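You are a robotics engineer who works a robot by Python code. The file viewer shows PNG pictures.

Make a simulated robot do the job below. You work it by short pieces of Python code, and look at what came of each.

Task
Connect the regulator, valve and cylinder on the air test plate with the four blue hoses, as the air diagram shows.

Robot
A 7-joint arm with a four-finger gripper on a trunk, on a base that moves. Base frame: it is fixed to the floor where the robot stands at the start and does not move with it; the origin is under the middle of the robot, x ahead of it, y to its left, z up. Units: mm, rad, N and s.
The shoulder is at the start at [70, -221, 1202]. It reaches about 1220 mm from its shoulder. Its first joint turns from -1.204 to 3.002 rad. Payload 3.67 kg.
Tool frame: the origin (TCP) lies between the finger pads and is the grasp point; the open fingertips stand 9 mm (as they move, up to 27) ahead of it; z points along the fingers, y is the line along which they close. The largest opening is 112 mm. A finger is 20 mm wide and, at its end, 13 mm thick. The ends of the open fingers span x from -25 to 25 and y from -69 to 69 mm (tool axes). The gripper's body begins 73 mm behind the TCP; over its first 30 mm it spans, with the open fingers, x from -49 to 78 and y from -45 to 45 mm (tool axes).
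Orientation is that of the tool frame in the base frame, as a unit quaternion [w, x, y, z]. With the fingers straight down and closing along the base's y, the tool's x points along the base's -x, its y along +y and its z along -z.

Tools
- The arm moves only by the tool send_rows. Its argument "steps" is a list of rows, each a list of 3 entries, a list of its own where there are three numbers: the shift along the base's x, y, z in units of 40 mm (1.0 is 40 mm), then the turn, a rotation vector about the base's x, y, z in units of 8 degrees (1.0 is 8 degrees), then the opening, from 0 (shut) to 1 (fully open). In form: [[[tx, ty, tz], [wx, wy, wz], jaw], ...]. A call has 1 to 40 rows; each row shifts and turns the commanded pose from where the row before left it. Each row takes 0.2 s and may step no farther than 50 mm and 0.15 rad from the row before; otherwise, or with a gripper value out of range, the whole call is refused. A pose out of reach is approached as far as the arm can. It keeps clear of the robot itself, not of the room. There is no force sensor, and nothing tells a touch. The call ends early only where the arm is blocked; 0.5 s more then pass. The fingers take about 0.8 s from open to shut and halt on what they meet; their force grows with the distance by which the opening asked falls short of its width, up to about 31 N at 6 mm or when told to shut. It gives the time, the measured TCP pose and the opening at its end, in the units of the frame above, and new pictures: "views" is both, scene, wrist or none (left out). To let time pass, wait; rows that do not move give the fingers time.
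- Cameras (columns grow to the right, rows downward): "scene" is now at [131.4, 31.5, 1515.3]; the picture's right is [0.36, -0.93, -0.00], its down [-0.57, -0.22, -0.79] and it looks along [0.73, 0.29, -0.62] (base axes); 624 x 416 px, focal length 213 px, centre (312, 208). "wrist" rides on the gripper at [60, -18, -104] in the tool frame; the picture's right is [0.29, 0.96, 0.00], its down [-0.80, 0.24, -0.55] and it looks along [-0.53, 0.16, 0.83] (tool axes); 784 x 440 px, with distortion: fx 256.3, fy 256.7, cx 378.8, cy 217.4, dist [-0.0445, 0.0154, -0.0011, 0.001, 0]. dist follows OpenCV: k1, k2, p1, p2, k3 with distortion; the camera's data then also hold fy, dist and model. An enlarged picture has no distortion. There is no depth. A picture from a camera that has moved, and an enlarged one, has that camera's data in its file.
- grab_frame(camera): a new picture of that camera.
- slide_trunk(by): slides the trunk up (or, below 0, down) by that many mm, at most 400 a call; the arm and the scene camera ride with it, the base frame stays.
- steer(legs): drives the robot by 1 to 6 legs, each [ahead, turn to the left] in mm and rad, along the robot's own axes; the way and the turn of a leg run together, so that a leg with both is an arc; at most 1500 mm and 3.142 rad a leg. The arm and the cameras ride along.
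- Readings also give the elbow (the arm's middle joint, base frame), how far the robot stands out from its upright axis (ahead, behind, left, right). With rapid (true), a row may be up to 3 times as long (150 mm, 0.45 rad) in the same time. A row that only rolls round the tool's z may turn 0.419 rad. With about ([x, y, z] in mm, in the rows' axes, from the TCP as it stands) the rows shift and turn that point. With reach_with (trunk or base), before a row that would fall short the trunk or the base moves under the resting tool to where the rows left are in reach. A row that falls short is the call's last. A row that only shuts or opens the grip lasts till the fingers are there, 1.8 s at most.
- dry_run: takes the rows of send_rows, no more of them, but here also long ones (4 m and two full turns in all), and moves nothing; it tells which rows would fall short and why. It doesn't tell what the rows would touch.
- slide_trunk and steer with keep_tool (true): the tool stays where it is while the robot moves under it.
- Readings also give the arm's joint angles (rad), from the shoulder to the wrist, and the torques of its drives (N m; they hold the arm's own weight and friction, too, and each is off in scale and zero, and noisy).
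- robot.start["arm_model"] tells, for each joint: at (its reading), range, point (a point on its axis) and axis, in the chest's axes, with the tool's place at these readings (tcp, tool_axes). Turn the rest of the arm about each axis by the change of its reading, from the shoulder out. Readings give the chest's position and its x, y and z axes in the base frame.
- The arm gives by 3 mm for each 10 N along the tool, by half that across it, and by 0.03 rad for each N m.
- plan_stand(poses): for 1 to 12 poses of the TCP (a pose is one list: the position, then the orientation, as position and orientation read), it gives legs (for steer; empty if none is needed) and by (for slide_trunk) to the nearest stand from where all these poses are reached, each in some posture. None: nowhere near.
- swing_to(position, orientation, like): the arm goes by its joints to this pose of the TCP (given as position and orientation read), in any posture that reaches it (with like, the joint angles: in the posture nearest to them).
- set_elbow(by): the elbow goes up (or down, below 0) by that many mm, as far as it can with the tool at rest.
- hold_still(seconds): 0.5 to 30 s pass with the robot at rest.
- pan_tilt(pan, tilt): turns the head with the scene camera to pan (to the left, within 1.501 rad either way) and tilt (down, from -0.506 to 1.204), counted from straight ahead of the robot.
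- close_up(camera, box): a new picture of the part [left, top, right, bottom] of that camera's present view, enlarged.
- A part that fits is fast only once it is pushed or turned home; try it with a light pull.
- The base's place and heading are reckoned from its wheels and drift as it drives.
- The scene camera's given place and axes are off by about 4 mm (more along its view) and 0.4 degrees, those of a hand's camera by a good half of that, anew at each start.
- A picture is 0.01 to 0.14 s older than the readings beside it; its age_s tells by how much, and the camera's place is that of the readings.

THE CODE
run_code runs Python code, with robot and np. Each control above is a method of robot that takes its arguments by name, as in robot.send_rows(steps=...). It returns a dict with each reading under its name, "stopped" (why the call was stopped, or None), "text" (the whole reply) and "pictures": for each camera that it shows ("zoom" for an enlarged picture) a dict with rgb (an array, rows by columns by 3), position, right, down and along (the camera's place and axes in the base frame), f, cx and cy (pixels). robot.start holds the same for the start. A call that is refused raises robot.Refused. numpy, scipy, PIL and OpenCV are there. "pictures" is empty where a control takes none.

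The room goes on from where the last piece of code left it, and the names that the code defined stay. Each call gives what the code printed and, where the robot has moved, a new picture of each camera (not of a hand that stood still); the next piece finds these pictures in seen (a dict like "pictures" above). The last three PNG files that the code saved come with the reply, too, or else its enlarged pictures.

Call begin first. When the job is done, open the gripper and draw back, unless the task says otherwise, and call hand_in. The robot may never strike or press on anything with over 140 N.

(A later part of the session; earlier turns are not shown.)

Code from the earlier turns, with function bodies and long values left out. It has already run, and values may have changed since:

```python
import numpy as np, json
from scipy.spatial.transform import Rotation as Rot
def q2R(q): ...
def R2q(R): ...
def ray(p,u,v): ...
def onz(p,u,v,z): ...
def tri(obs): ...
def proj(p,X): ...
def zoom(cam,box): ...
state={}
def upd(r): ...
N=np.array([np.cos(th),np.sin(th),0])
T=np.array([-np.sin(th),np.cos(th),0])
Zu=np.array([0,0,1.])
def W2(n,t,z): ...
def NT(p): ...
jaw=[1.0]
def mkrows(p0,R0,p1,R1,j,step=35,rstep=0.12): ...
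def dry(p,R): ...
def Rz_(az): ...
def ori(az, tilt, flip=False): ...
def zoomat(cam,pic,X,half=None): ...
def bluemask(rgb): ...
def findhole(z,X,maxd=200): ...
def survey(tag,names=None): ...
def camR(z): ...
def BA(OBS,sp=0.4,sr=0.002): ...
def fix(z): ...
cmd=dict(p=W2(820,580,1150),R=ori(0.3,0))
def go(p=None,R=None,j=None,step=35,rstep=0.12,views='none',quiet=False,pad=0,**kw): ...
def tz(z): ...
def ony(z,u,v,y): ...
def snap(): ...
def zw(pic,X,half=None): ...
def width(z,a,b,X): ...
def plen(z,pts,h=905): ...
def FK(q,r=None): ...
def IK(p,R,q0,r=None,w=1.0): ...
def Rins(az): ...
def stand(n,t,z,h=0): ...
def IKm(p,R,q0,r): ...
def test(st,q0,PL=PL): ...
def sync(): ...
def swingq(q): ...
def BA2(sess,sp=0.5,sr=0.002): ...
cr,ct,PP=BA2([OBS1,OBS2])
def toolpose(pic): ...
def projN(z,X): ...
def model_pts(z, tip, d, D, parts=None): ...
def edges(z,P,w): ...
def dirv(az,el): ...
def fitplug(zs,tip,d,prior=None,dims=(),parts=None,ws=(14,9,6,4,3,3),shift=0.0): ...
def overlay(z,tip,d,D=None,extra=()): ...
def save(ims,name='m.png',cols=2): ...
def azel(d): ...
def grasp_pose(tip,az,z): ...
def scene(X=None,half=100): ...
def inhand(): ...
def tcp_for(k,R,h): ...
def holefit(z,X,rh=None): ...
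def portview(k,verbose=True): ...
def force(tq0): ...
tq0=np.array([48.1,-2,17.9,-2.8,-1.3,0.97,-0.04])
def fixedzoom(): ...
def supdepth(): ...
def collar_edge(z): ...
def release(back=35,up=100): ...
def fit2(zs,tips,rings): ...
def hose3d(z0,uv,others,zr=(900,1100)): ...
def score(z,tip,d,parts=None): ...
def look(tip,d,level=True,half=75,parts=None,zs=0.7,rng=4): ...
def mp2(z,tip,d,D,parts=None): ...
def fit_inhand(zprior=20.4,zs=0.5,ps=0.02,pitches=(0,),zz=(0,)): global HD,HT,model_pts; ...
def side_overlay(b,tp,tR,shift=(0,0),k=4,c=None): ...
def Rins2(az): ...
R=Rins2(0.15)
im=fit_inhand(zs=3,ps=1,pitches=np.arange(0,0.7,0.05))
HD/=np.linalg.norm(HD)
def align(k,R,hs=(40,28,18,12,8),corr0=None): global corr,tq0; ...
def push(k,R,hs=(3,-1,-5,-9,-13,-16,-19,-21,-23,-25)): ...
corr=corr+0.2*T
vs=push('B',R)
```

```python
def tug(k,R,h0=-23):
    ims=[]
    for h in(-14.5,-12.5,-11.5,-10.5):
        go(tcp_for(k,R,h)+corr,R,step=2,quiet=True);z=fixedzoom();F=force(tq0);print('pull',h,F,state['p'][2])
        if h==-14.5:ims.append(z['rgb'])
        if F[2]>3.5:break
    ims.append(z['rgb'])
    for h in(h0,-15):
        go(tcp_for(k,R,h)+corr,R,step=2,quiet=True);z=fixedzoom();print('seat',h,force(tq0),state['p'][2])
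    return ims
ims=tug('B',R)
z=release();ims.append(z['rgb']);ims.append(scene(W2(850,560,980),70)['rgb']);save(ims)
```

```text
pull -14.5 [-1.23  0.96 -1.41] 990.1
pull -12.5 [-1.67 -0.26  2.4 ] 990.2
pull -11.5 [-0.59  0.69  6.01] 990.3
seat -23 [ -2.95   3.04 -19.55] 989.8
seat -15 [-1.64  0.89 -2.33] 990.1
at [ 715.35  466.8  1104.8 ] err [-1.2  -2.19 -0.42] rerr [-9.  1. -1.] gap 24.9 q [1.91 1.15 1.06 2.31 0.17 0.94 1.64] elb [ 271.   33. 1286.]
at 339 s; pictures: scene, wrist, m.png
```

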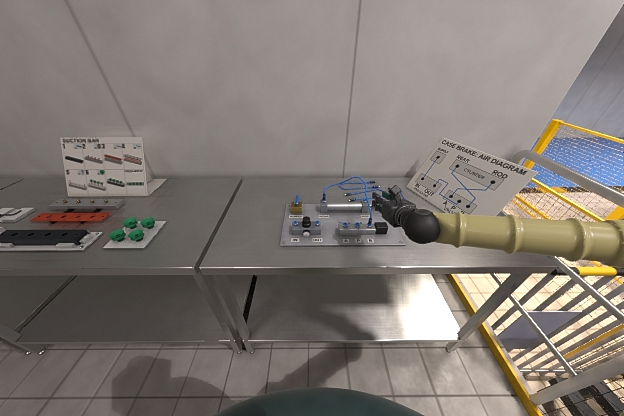

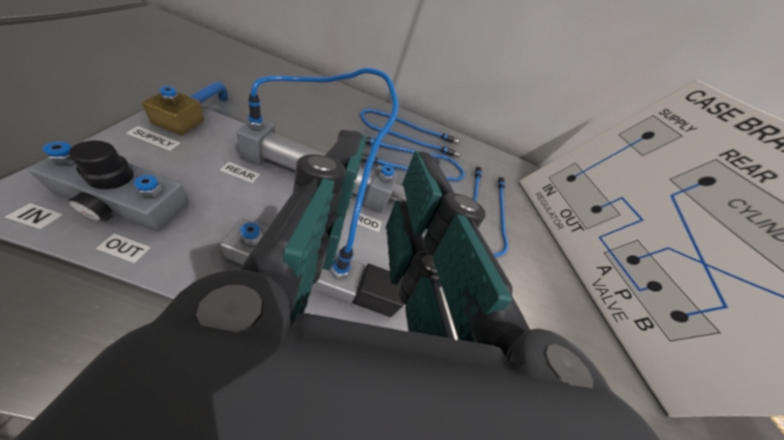

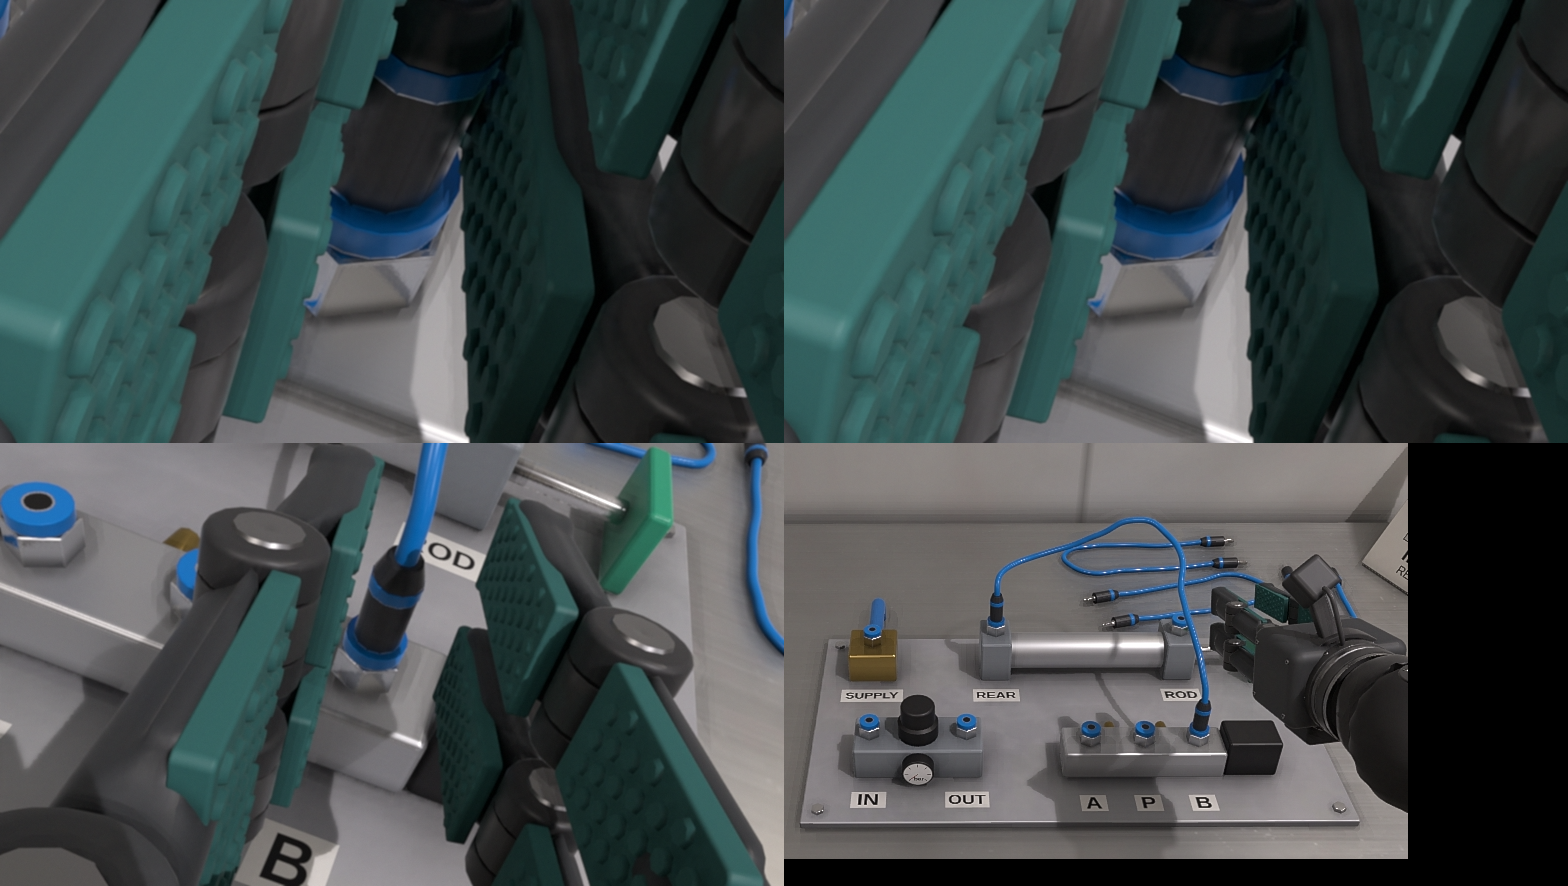

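```python
pic=snap();Zw=fix(zoom('wrist',[200,40,500,290]));Zs=scene(W2(850,560,980),70)
for a,b in [((256,85),(214,140)),((372,70),(356,77))]:
    print(NT(tri([(fix(pic),*a),(Zs,*b)])[0]))
m=bluemask(Zs['rgb'])
for uv in [(214,140),(235,118),(280,103),(320,86),(356,77),(385,92),(399,125),(399,160),(408,200),(419,245)]:
    X,s=hose3d(Zs,uv,[Zw],(990,1200));print(uv,NT(X),round(s,1))
save([Zw['rgb'],Zs['rgb']])
```

```text
[ 923.58  653.06 1012.86]
[ 924.3   517.27 1082.56]
(214, 140) [ 921.89  653.17 1013.  ] 4.9
(235, 118) [ 951.3  630.1 1021. ] 4.9
(280, 103) [ 959.23  583.58 1034.  ] 4.9
(320, 86) [ 956.27  544.76 1055.5 ] 4.4
(356, 77) [ 934.95  514.48 1077.5 ] 4.9
(385, 92) [ 849.52  507.27 1109.5 ] 5.0
(399, 125) [ 881.41  479.76 1055.  ] 5.2
(399, 160) [ 846.81  484.41 1038.  ] 5.7
(408, 200) [ 809.93  480.87 1018.5 ] 6.1
(419, 245) [775.02 474.51 993.5 ] 5.4
at 340 s; pictures: scene, wrist, m.png
```

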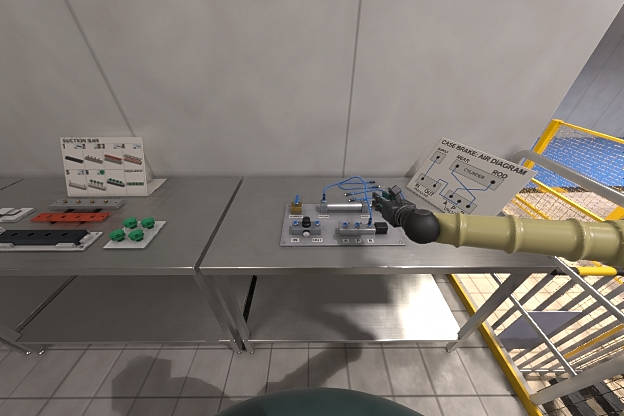

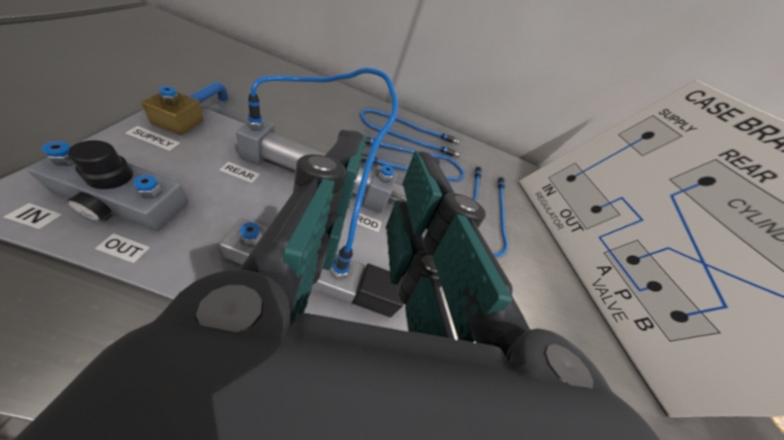

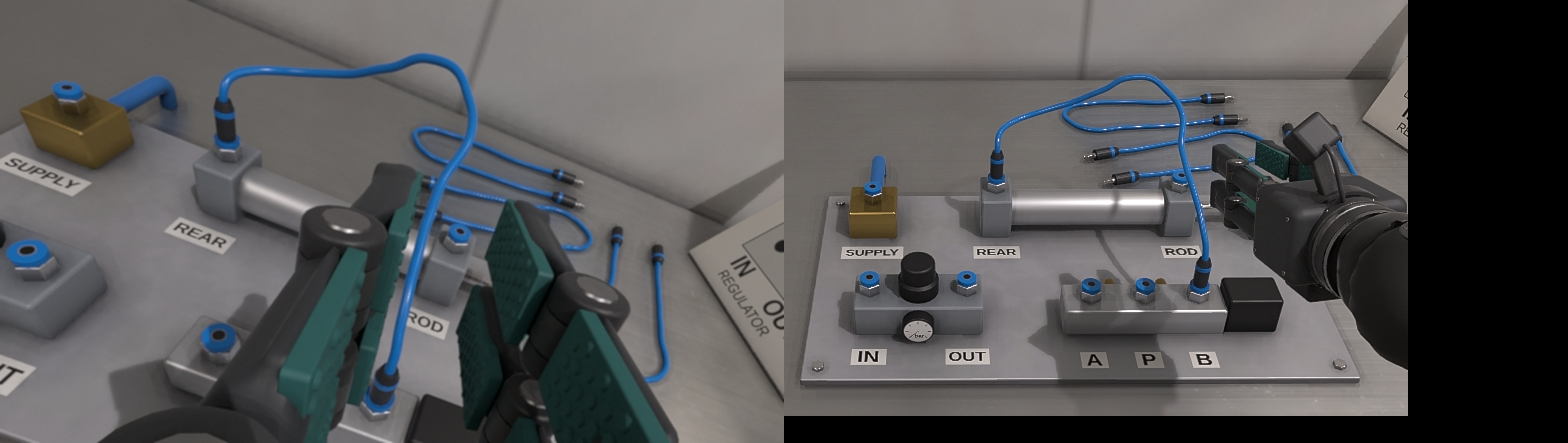

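```python
go(cmd['p']+80*Zu)
go(W2(820,450,1200),ori(2.6,-0.1),j=0.6)
print(dry(W2(1010,486,930),ori(1.3,0)))
go(W2(1000,470,1180),ori(1.35,0))
go(W2(1015,500,1010),ori(1.35,0),step=20)
pic=snap();Xg=W2(1018,505,909);Ha=zw(pic,Xg,100);save([Ha['rgb']])
```

```text
at [ 714.74  464.83 1185.2 ] err [-1.81 -4.16 -0.02] rerr [-9.  1. -1.] gap 24.9 q [2.06 1.15 1.08 2.31 0.39 0.93 1.52] elb [ 256.   30. 1318.]
at [ 819.01  448.21 1199.2 ] err [-0.99 -1.79 -0.8 ] rerr [-1.  7.  7.] gap 67.7 q [2.1  0.7  1.14 1.48 1.88 1.51 1.22] elb [ 407.  185. 1421.]
every row is in reach
at [ 999.71  467.29 1178.2 ] err [-0.29 -2.71 -1.8 ] rerr [7. 4. 1.] gap 67.7 q [1.88 0.27 1.09 0.57 2.07 1.62 2.03] elb [ 526.  384. 1359.]
at [1014.07  497.45 1008.8 ] err [-0.93 -2.55 -1.2 ] rerr [6. 6. 4.] gap 67.7 q [1.72 0.24 1.08 0.6  2.04 1.44 2.07] elb [ 546.  400. 1279.]
at 349 s; pictures: scene, wrist, m.png
```

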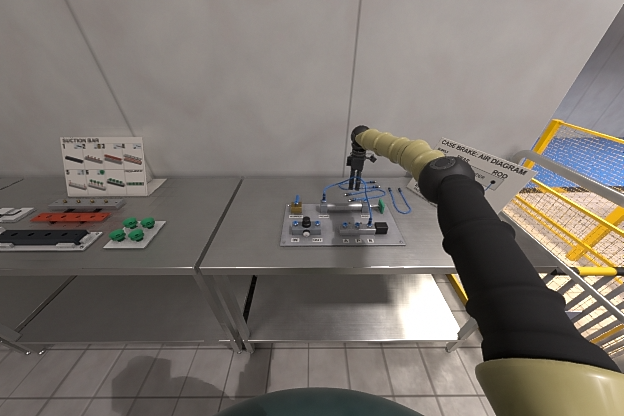

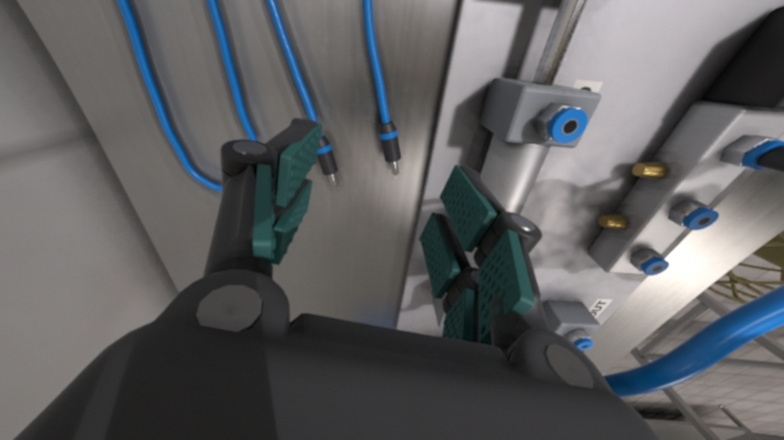

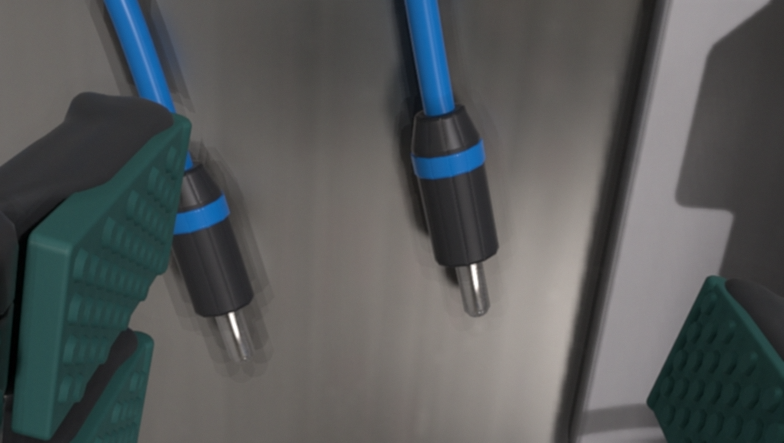

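```python
def init1(z,tipuv,ringuv,zax):
    t_=onz(z,*tipuv,zax);g_=onz(z,*ringuv,zax);d=(t_-g_)/np.linalg.norm(t_-g_)
    t2,d2,_,_=fitplug([z],g_+34.2*d,d,prior=lambda t2,d2:np.array([d2[2]/0.004,(t2[2]-zax)/0.3]),ws=(8,6,4,3))
    print(NT(t2),azel(d2));return t2,dirv(azel(d2)[0],0)
def approach(tip,d,j=0.3,az=None,tgt=(-41.2,0,20.7)):
    az=azel(d)[0] if az is None else az;R=ori(az,0);tgt=np.array(tgt,float);ims=[];off=W2(0,2,1);es=[]
    p=tip-R@tgt
    go(p+off+60*Zu,R,j=j,step=15,quiet=True)
    for h in(30,13,5,0):
        go(p+off+h*Zu,R,step=6,quiet=True);z,t2,d2,tp,tR=look(tip,d,rng=3);ims.append(overlay(z,t2,d2))
        e=R@(tR.T@(t2-tp)-tgt-[0,0,h])   # where the hand should shift to
        es.append(off+e)
        if h>0: off=np.mean(es[-2:],0)
    print('off',NT(off),'last e',NT(e));return ims
tip,d=init1(Ha,(477,310),(448,157),909.0)
ims=approach(tip,d);save(ims)
```

```text
[998.3  522.96 909.17] (np.float64(1.8565292003616007), np.float64(0.00012266855487669476))
tool-cmd [ 0.6  -3.71 -0.53] tip [998.85 521.61 908.37] [ 1.86 -0.  ] | in tool [-41.29  -0.45  52.19] [-1.   -0.01  0.01]
tool-cmd [ 0.41 -2.72 -0.19] tip [998.46 522.31 909.04] [1.86 0.  ] | in tool [-41.05   0.38  33.4 ] [-1.   -0.01  0.01]
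tool-cmd [-1.17 -2.42  1.13] tip [998.14 522.63 909.46] [1.86 0.  ] | in tool [-40.83  -1.08  26.43] [-1.   -0.01  0.01]
tool-cmd [ 0.45 -3.33  0.08] tip [999.09 521.99 908.54] [1.86 0.  ] | in tool [-41.53  -0.03  21.05] [-1.   -0.01  0.01]
off [ 0.74  2.   -0.63] last e [-0.06  0.32 -0.35]
at 356 s; pictures: scene, wrist, m.png
```

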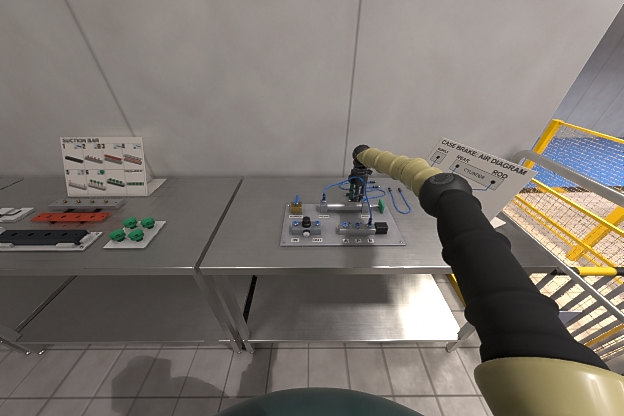

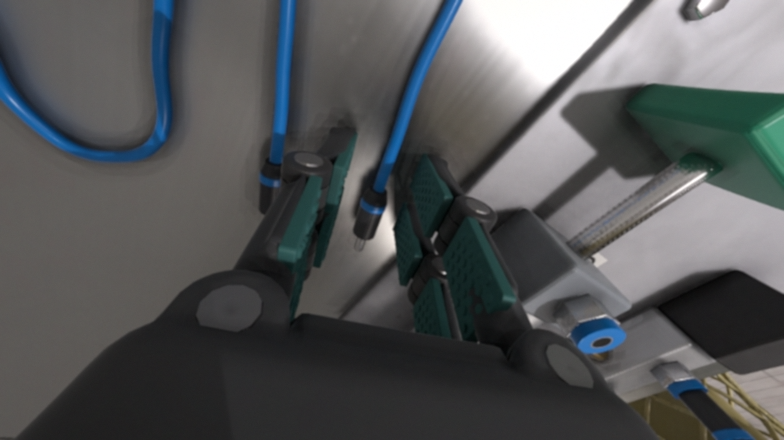

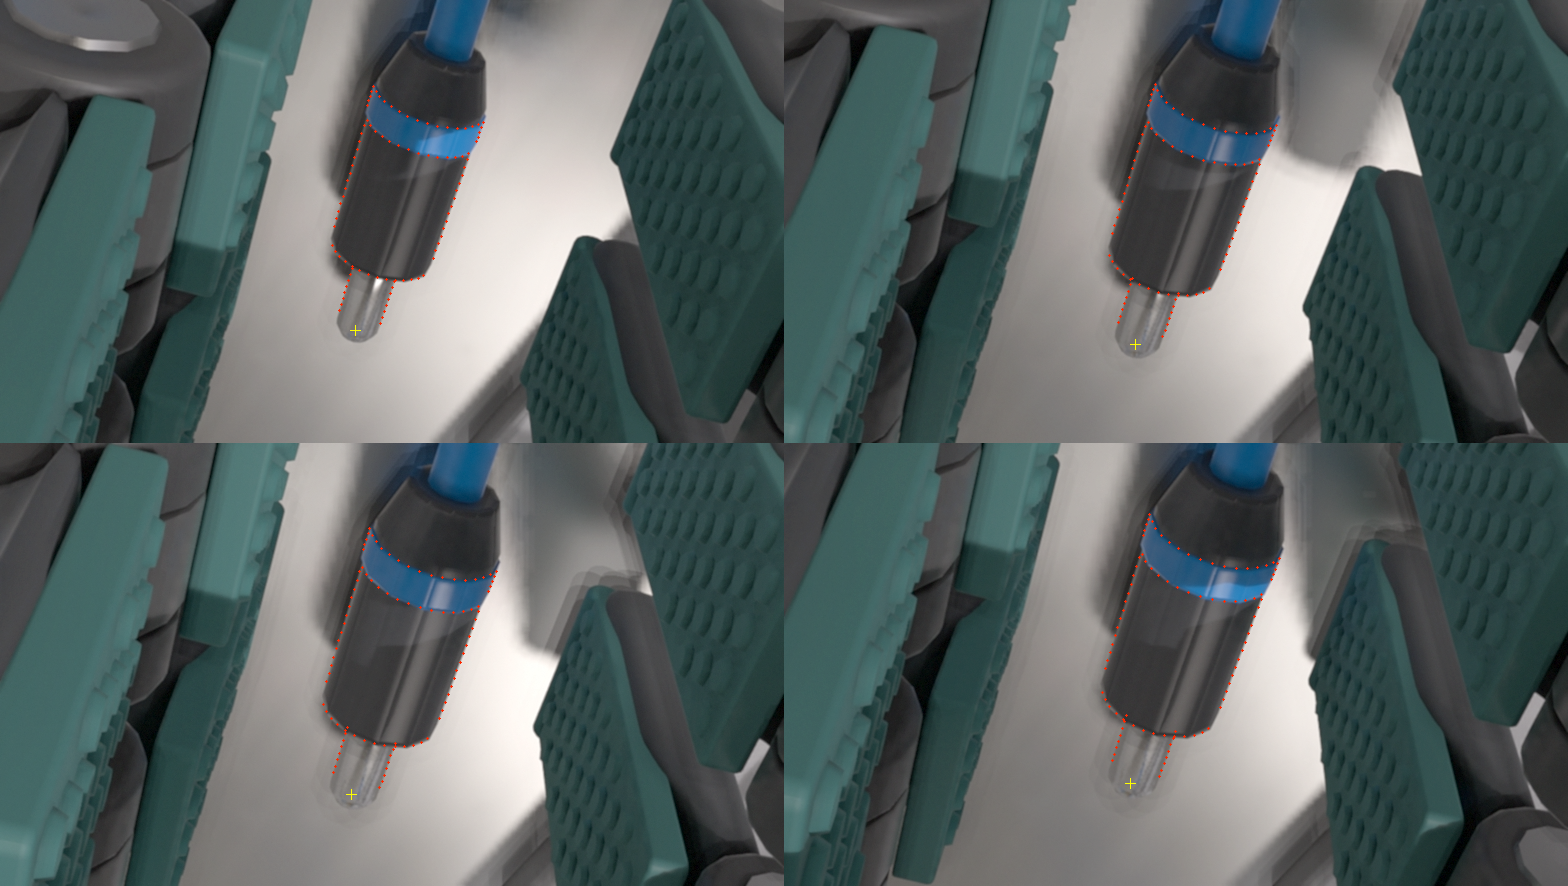

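```python
def close_lift(up=30):
    go(j=0.18,pad=2,quiet=True);go(j=0.0,pad=3,quiet=True);a=fit_inhand(zs=1,ps=0.2,pitches=np.arange(-0.1,0.5,0.05))
    go(cmd['p']+up*Zu,step=6,quiet=True);b=fit_inhand(zs=1,ps=0.2,pitches=np.arange(-0.1,0.5,0.05));return [a,b]
ims=close_lift()
go(W2(1020,470,1120),step=15)
r=upd(robot.slide_trunk(by=130,keep_tool=True));print(r['stopped'],NT(state['p']-cmd['p']),r['chest position'])
print(dry(W2(990,420,1360),cmd['R']))
save(ims+[scene(W2(1000,450,1000),80)['rgb']])
```

```text
gap 13.8 HT [-41.52  -0.23  20.93] HD [-1.0, 0.004, 0.007] ring [-7.52 -0.36 20.68]
gap 13.8 HT [-41.93  -0.25  23.47] HD [-0.995, -0.005, 0.099] ring [-8.1  -0.09 20.1 ]
at [1020.21  468.39 1118.9 ] err [ 0.21 -1.61 -1.1 ] rerr [5. 1. 8.] gap 13.8 q [1.79 0.23 1.14 0.48 2.01 1.59 1.48] elb [ 544.  404. 1315.]
None [-0.88 -1.74 -3.2 ] [116.9, 707.5, 1349.8]
every row is in reach
at 366 s; pictures: scene, wrist, m.png
```

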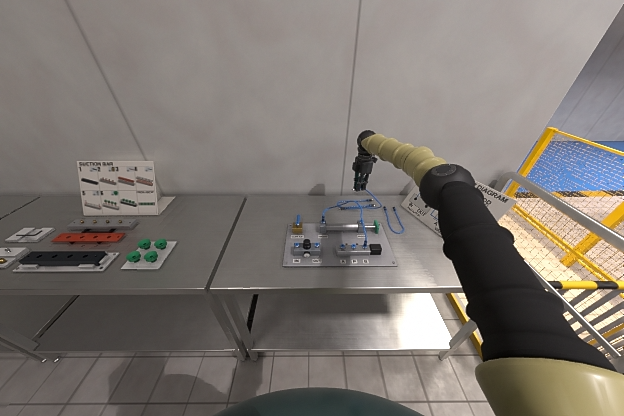

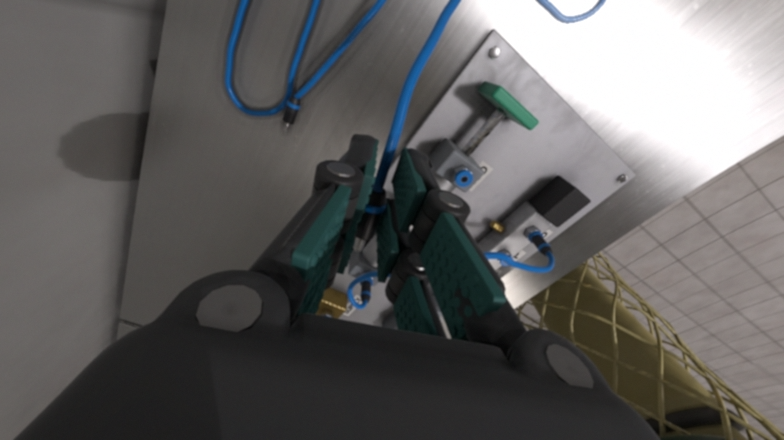

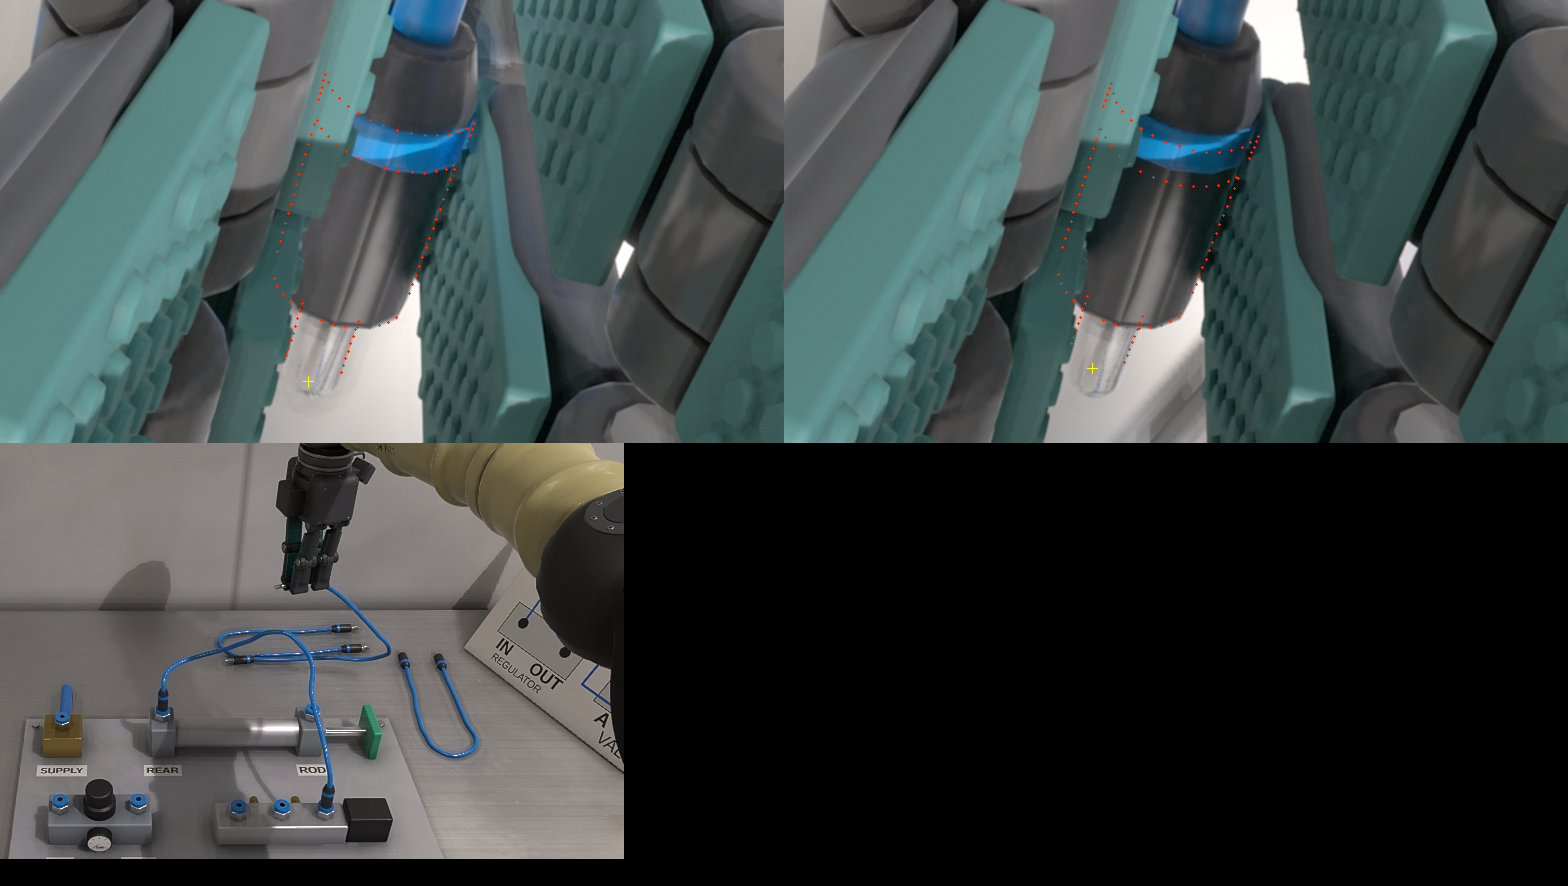

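```python
HT=np.array([-41.5,-0.1,20.9]);HD=np.array([-1.,0,0.004]);HD/=np.linalg.norm(HD)
sync()
go(W2(1015,470,1250),step=12);go(W2(990,450,1370),step=12);robot.hold_still(seconds=1);a=scene(W2(1000,450,1100),100)
go(W2(820,300,1400),ori(2.7,-0.3),step=14,rstep=0.06);robot.hold_still(seconds=1);b=scene(W2(900,350,1150),130)
save([a['rgb'],b['rgb']])
```

```text
at [1016.02  468.44 1251.4 ] err [ 1.02 -1.56  1.4 ] rerr [-2.  1.  0.] gap 13.8 q [1.8  0.25 1.14 0.52 2.01 1.58 1.5 ] elb [ 538.  397. 1452.]
at [ 989.74  449.39 1371.7 ] err [-0.26 -0.61  1.7 ] rerr [ 1.  2. -1.] gap 13.8 q [1.93 0.28 1.15 0.54 2.02 1.71 1.49] elb [ 521.  379. 1515.]
at [ 819.92  299.38 1401.  ] err [-0.08 -0.62  1.  ] rerr [-3. -0. -2.] gap 13.8 q [2.23 0.87 1.1  1.49 1.72 1.49 0.97] elb [ 331.  116. 1556.]
at 379 s; pictures: scene, wrist, m.png
```

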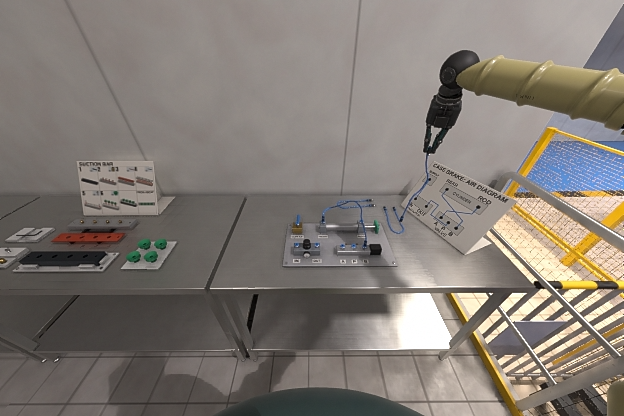

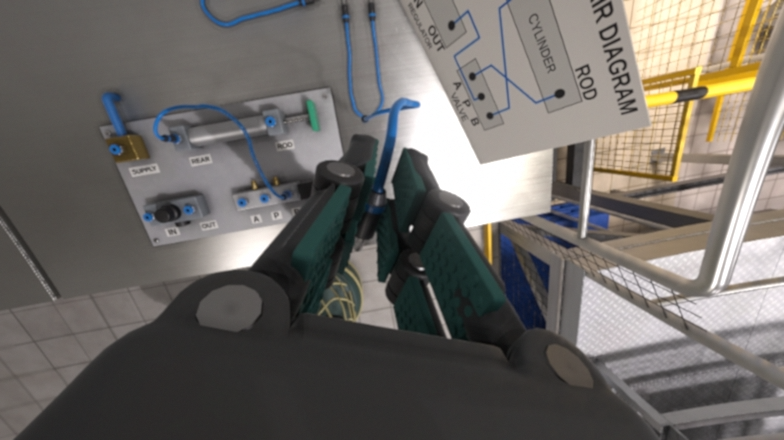

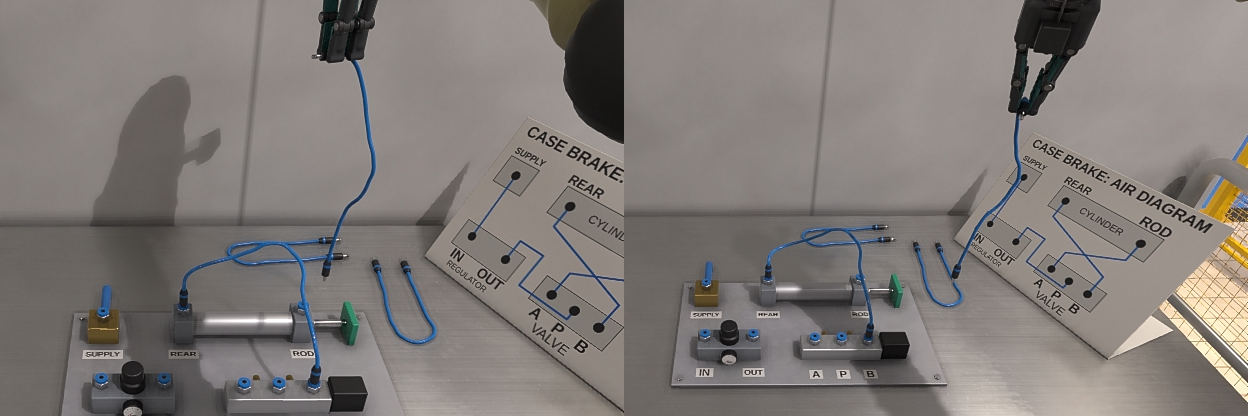

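```python
def simpath(way,q=None,r=None):
    q=state['q'].astype(float) if q is None else q;p0,R0=cmd['p'],cmd['R'];rows=[]
    for p,R in way:
        for s in np.linspace(0,1,7)[1:]:
            Rs=Rot.from_rotvec(Rot.from_matrix(R@R0.T).as_rotvec()*s).as_matrix()@R0
            q,e,P=IK(p0+(p-p0)*s,Rs,q,r,w=3)
        print(NT(p).round(),q,round(e,1),NT(P[3]).round());rows+=mkrows(p0,R0,p,R,jaw[0],200,0.5);p0,R0=p,R
    print(robot.dry_run(steps=rows)['text'])
for az in(0.5,0.65):
    R=Rins2(az)
    simpath([(W2(730,170,1330),Rins2(-0.2)),(W2(800,300,1170),Rins2(0.2)),(tcp_for('ROD',R,40),R),(tcp_for('ROD',R,-20),R)])
```

```text
[ 730.  170. 1330.] [ 2.09  1.52  0.99  2.13 -0.06  0.8   1.65] 0.0 [  95.  -24. 1361.]
[ 800.  300. 1170.] [ 1.75  1.27  0.99  1.96 -0.74  0.62  2.31] 0.0 [ 219.    5. 1362.]
[ 898.  450. 1055.] [ 1.51  0.91  1.06  1.62 -1.22  0.6   2.78] 0.0 [ 377.  100. 1312.]
[898. 450. 995.] [ 1.43  0.87  1.04  1.55 -1.29  0.66  2.84] 0.0 [ 391.  116. 1282.]
every row is in reach
[ 730.  170. 1330.] [ 2.09  1.52  0.99  2.13 -0.06  0.8   1.65] 0.0 [  95.  -24. 1361.]
[ 800.  300. 1170.] [ 1.75  1.27  0.99  1.96 -0.74  0.62  2.31] 0.0 [ 219.    5. 1362.]
[ 899.  448. 1055.] [ 1.35  0.96  1.3   1.59 -1.57  0.44  2.99] 14.9 [ 353.   87. 1269.]
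[899. 448. 995.] [ 1.32  0.91  1.23  1.52 -1.57  0.53  2.99] 19.1 [ 369.  103. 1251.]
every row is in reach
at 380 s; pictures: scene, wrist
```

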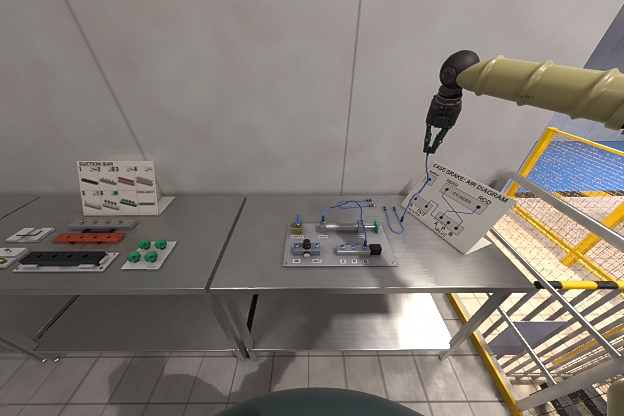

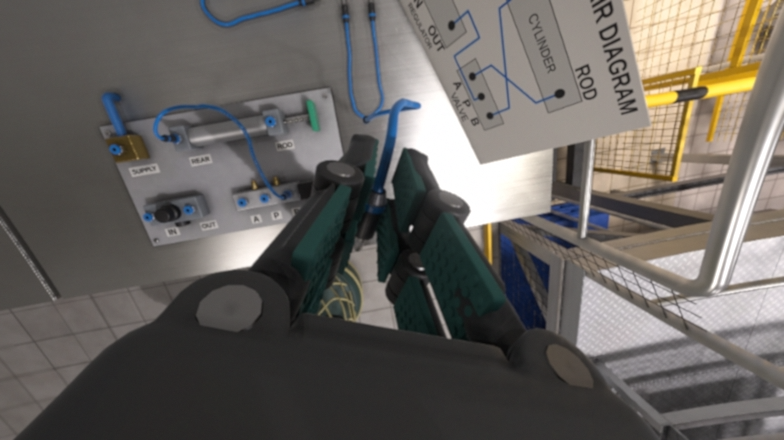

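```python
Xb=onz(Zs,497,332,910);o,d_=ray(Zs,499,300);s_=((Xb-o)@N)/(d_@N);print(NT(Xb),NT(o+d_*s_),NT(onz(Zs,492,277,(o+d_*s_)[2])))
go(W2(725,180,1350),Rins2(-0.15),step=10,rstep=0.05);robot.hold_still(seconds=3)
ims=[scene(W2(800,250,1120),130)['rgb']];robot.hold_still(seconds=0.5);ims.append(scene(W2(800,250,1120),130)['rgb']);save(ims)
```

```text
[747.94 393.64 910.  ] [747.94 400.49 950.45] [779.85 397.71 950.45]
at [ 724.03  179.45 1353.6 ] err [-0.97 -0.55  3.6 ] rerr [ 6. -2. -8.] gap 13.8 q [ 2.16  1.53  0.97  2.14 -0.    0.75  1.6 ] elb [  86.  -22. 1359.]
at 389 s; pictures: scene, wrist, m.png
```

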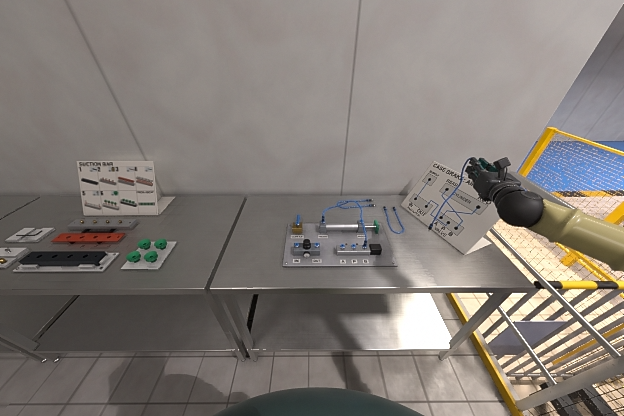

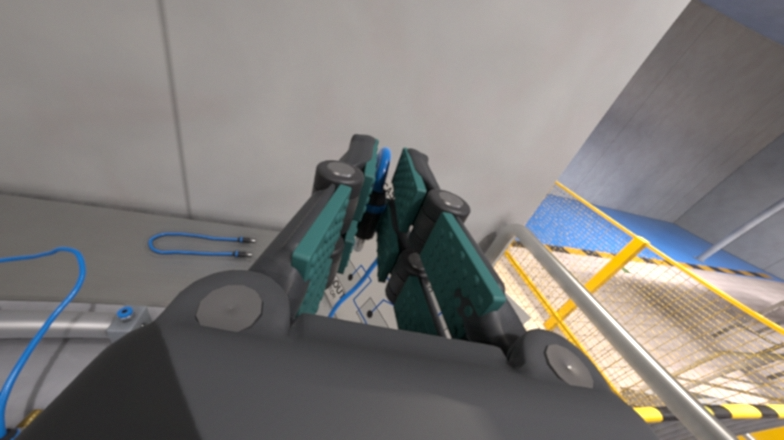

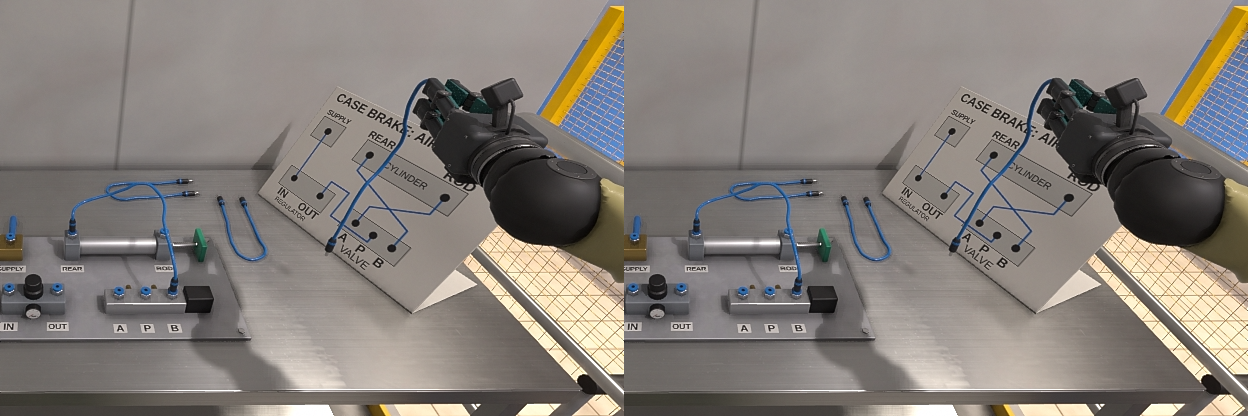

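```python
b=scene(W2(800,250,1120),130)
for zz in(975,990,1005):print(NT(onz(b,330,258,zz)))
go(W2(715,185,1275),step=6);ims=[scene(W2(800,300,1060),110)['rgb']]
go(W2(745,250,1215),Rins2(0.0),step=6);ims.append(scene(W2(800,300,1060),110)['rgb'])
go(W2(800,330,1140),Rins2(0.25),step=6);ims.append(scene(W2(800,300,1060),110)['rgb'])
save(ims)
```

```text
[827.25 157.71 975.  ]
[811.61 169.81 990.  ]
[ 795.97  181.91 1005.  ]
at [ 715.73  182.52 1276.7 ] err [ 0.73 -2.48  1.7 ] rerr [ 5. -2. -6.] gap 13.8 q [ 2.08  1.53  0.89  2.15 -0.23  0.78  1.79] elb [  86.  -25. 1354.]
at [ 744.88  248.64 1216.7 ] err [-0.12 -1.36  1.7 ] rerr [ 8. -2. -5.] gap 13.8 q [ 1.97  1.4   0.85  2.11 -0.47  0.76  2.05] elb [ 150.  -13. 1375.]
at [ 798.92  328.21 1141.  ] err [-1.08 -1.79  1.  ] rerr [ 6. -3. -5.] gap 13.8 q [ 1.77  1.2   0.89  1.95 -0.84  0.68  2.42] elb [ 248.   20. 1370.]
at 403 s; pictures: scene, wrist, m.png
```

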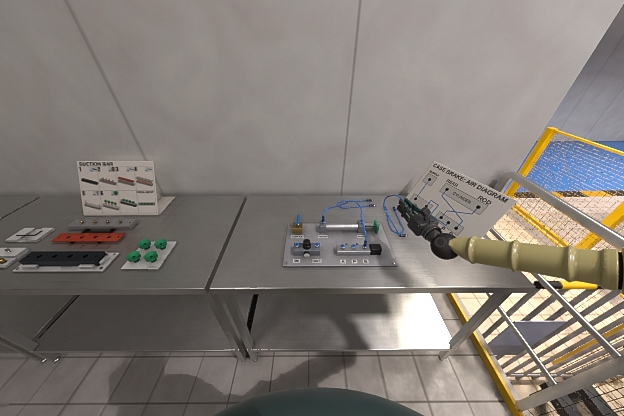

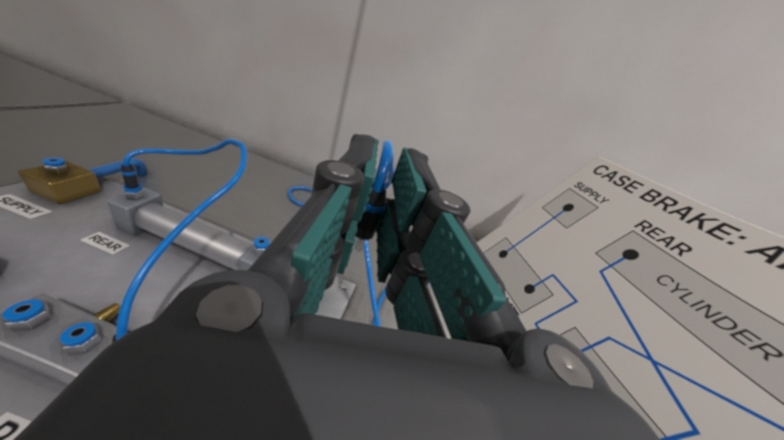

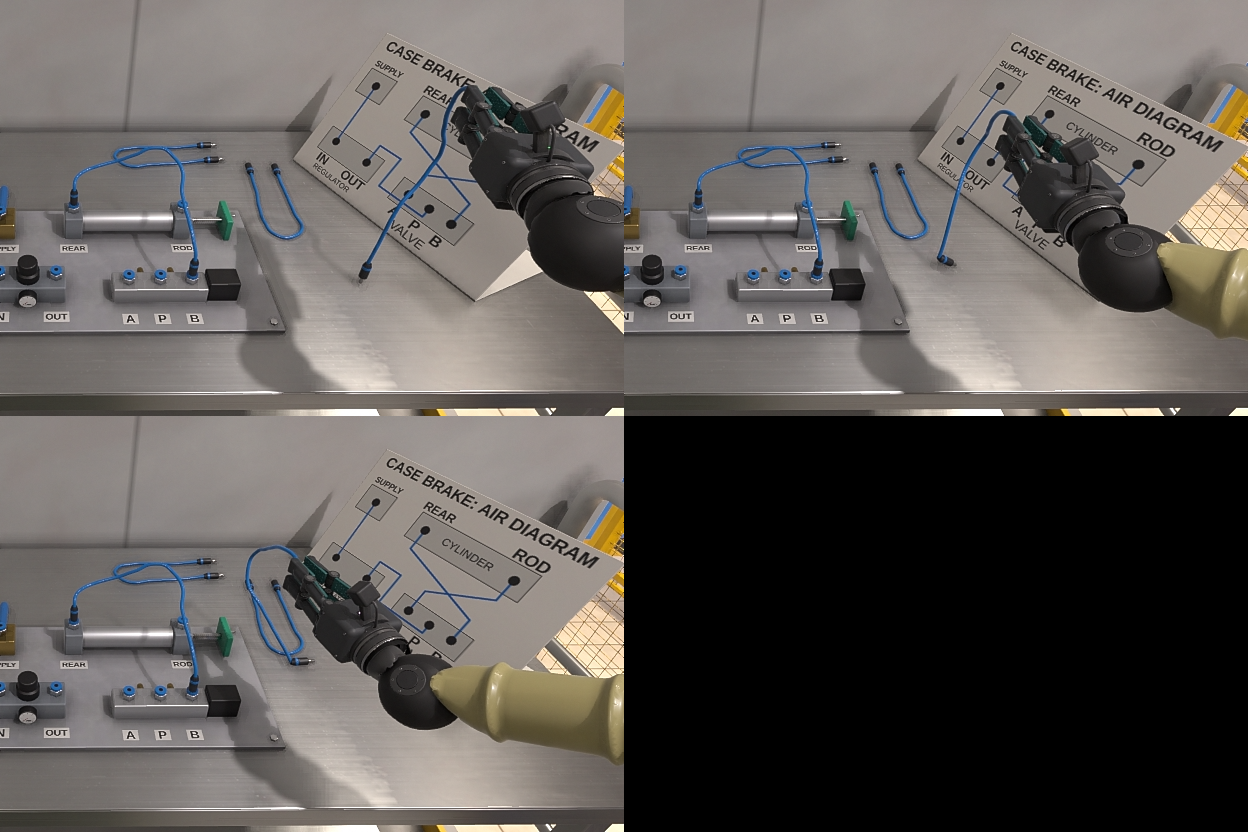

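```python
def pitchdown(R,a): return Rot.from_rotvec(-R[:,1]*a).as_matrix()@R if (Rot.from_rotvec(-R[:,1]*a).as_matrix()@R)[2,2]<R[2,2] else Rot.from_rotvec(R[:,1]*a).as_matrix()@R
R=pitchdown(Rins2(0.58),0.025);print(R[:,2])
go(W2(860,400,1080),Rins2(0.42),step=6);ims=[scene(W2(850,380,1000),80)['rgb']]
r=upd(robot.set_elbow(by=60));print(state['q'],NT(r['elbow']));sync()
print(dry(tcp_for('ROD',R,45),R))
go(tcp_for('ROD',R,45),R,step=6);ims.append(scene(W2(850,380,1000),80)['rgb'])
save(ims)
```

```text
[ 0.93  0.37 -0.03]
at [ 858.05  399.44 1080.7 ] err [-1.95 -0.56  0.7 ] rerr [ 11.   4. -11.] gap 13.8 q [ 1.63  1.01  0.93  1.75 -1.08  0.66  2.69] elb [ 337.   68. 1348.]
[ 1.82  0.9   0.64  1.75 -1.06  0.81  2.81] [ 369.04   98.69 1410.5 ]
every row is in reach
at [ 900.8  450.3 1058.6] err [ 1.37  0.65 -1.86] rerr [1. 2. 2.] gap 13.8 q [ 1.68  0.85  0.82  1.6  -1.32  0.64  3.  ] elb [ 400.  118. 1359.]
at 411 s; pictures: scene, wrist, m.png
```

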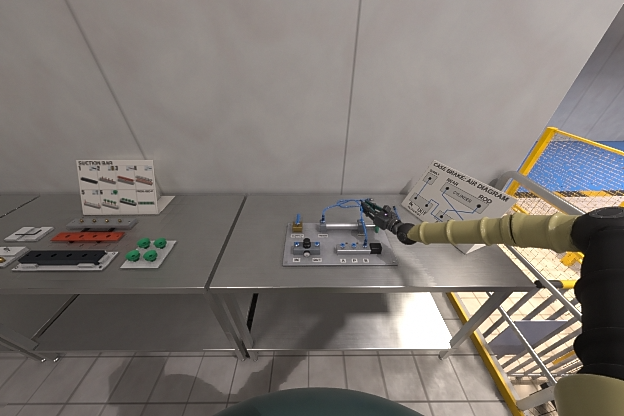

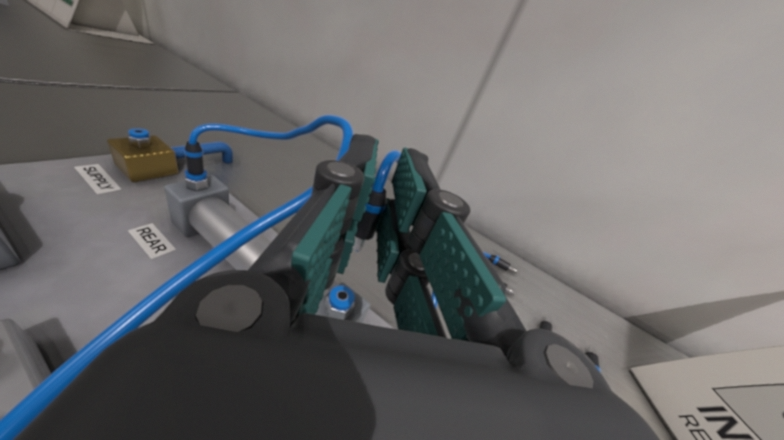

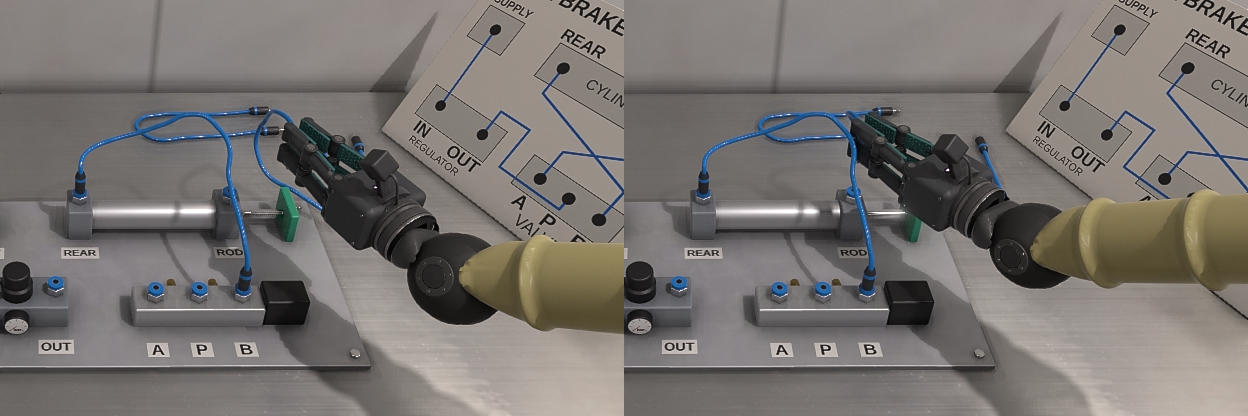

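```python
R=pitchdown(Rins2(0.5),0.03)
go(tcp_for('ROD',R,45),R,step=6)
vs=align('ROD',R,corr0=W2(-0.5,0,1));print(state['q'])
save([v['im'] for v in vs[-3:]]+[scene(W2(830,420,970),52)['rgb']])
```

```text
at [ 900.84  452.05 1058.1 ] err [ 2.05  0.95 -2.46] rerr [ 3. -2.  6.] gap 13.8 q [ 1.68  0.85  0.83  1.63 -1.15  0.67  2.85] elb [ 396.  117. 1358.]
ROD h=38.4 tip-port(reading) [ 1.89  1.59 38.4 ] tool-cmd [ 2.33  1.32 -2.69] | by picture [ 2.41  1.55 38.77] n=72 tq [43.89 -2.84 17.08 -2.23 -0.2   1.5  -0.06]
ROD h=29.5 tip-port(reading) [-0.96 -0.29 29.48] tool-cmd [ 1.87  1.05 -0.83] | by picture [-1.01 -0.7  29.31] n=70 tq [44.46 -2.41 17.39 -2.16 -0.16  1.56 -0.08]
ROD h=18.5 tip-port(reading) [-0.59  0.7  18.5 ] tool-cmd [ 1.63  1.68 -1.01] | by picture [-0.47 -0.41 18.23] n=54 tq [43.96 -2.31 17.81 -2.48 -0.22  1.47 -0.03]
ROD h=11.6 tip-port(reading) [ 0.1   0.1  11.61] tool-cmd [ 2.1   0.82 -1.81] | by picture [ 0.36 -0.27 11.72] n=49 tq [44.61 -2.14 17.15 -1.49 -0.19  1.68 -0.03]
ROD h=8.2 tip-port(reading) [-1.5   0.27  8.24] tool-cmd [ 0.7   0.86 -1.28] | by picture [-0.85 -0.15  8.72] n=54 tq [44.81 -2.22 17.04 -2.1  -0.31  1.59 -0.04]
corr [-1.91 -0.76  1.18]
[ 1.63  0.83  0.83  1.6  -1.19  0.7   2.87]
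at 418 s; pictures: scene, wrist, m.png
```

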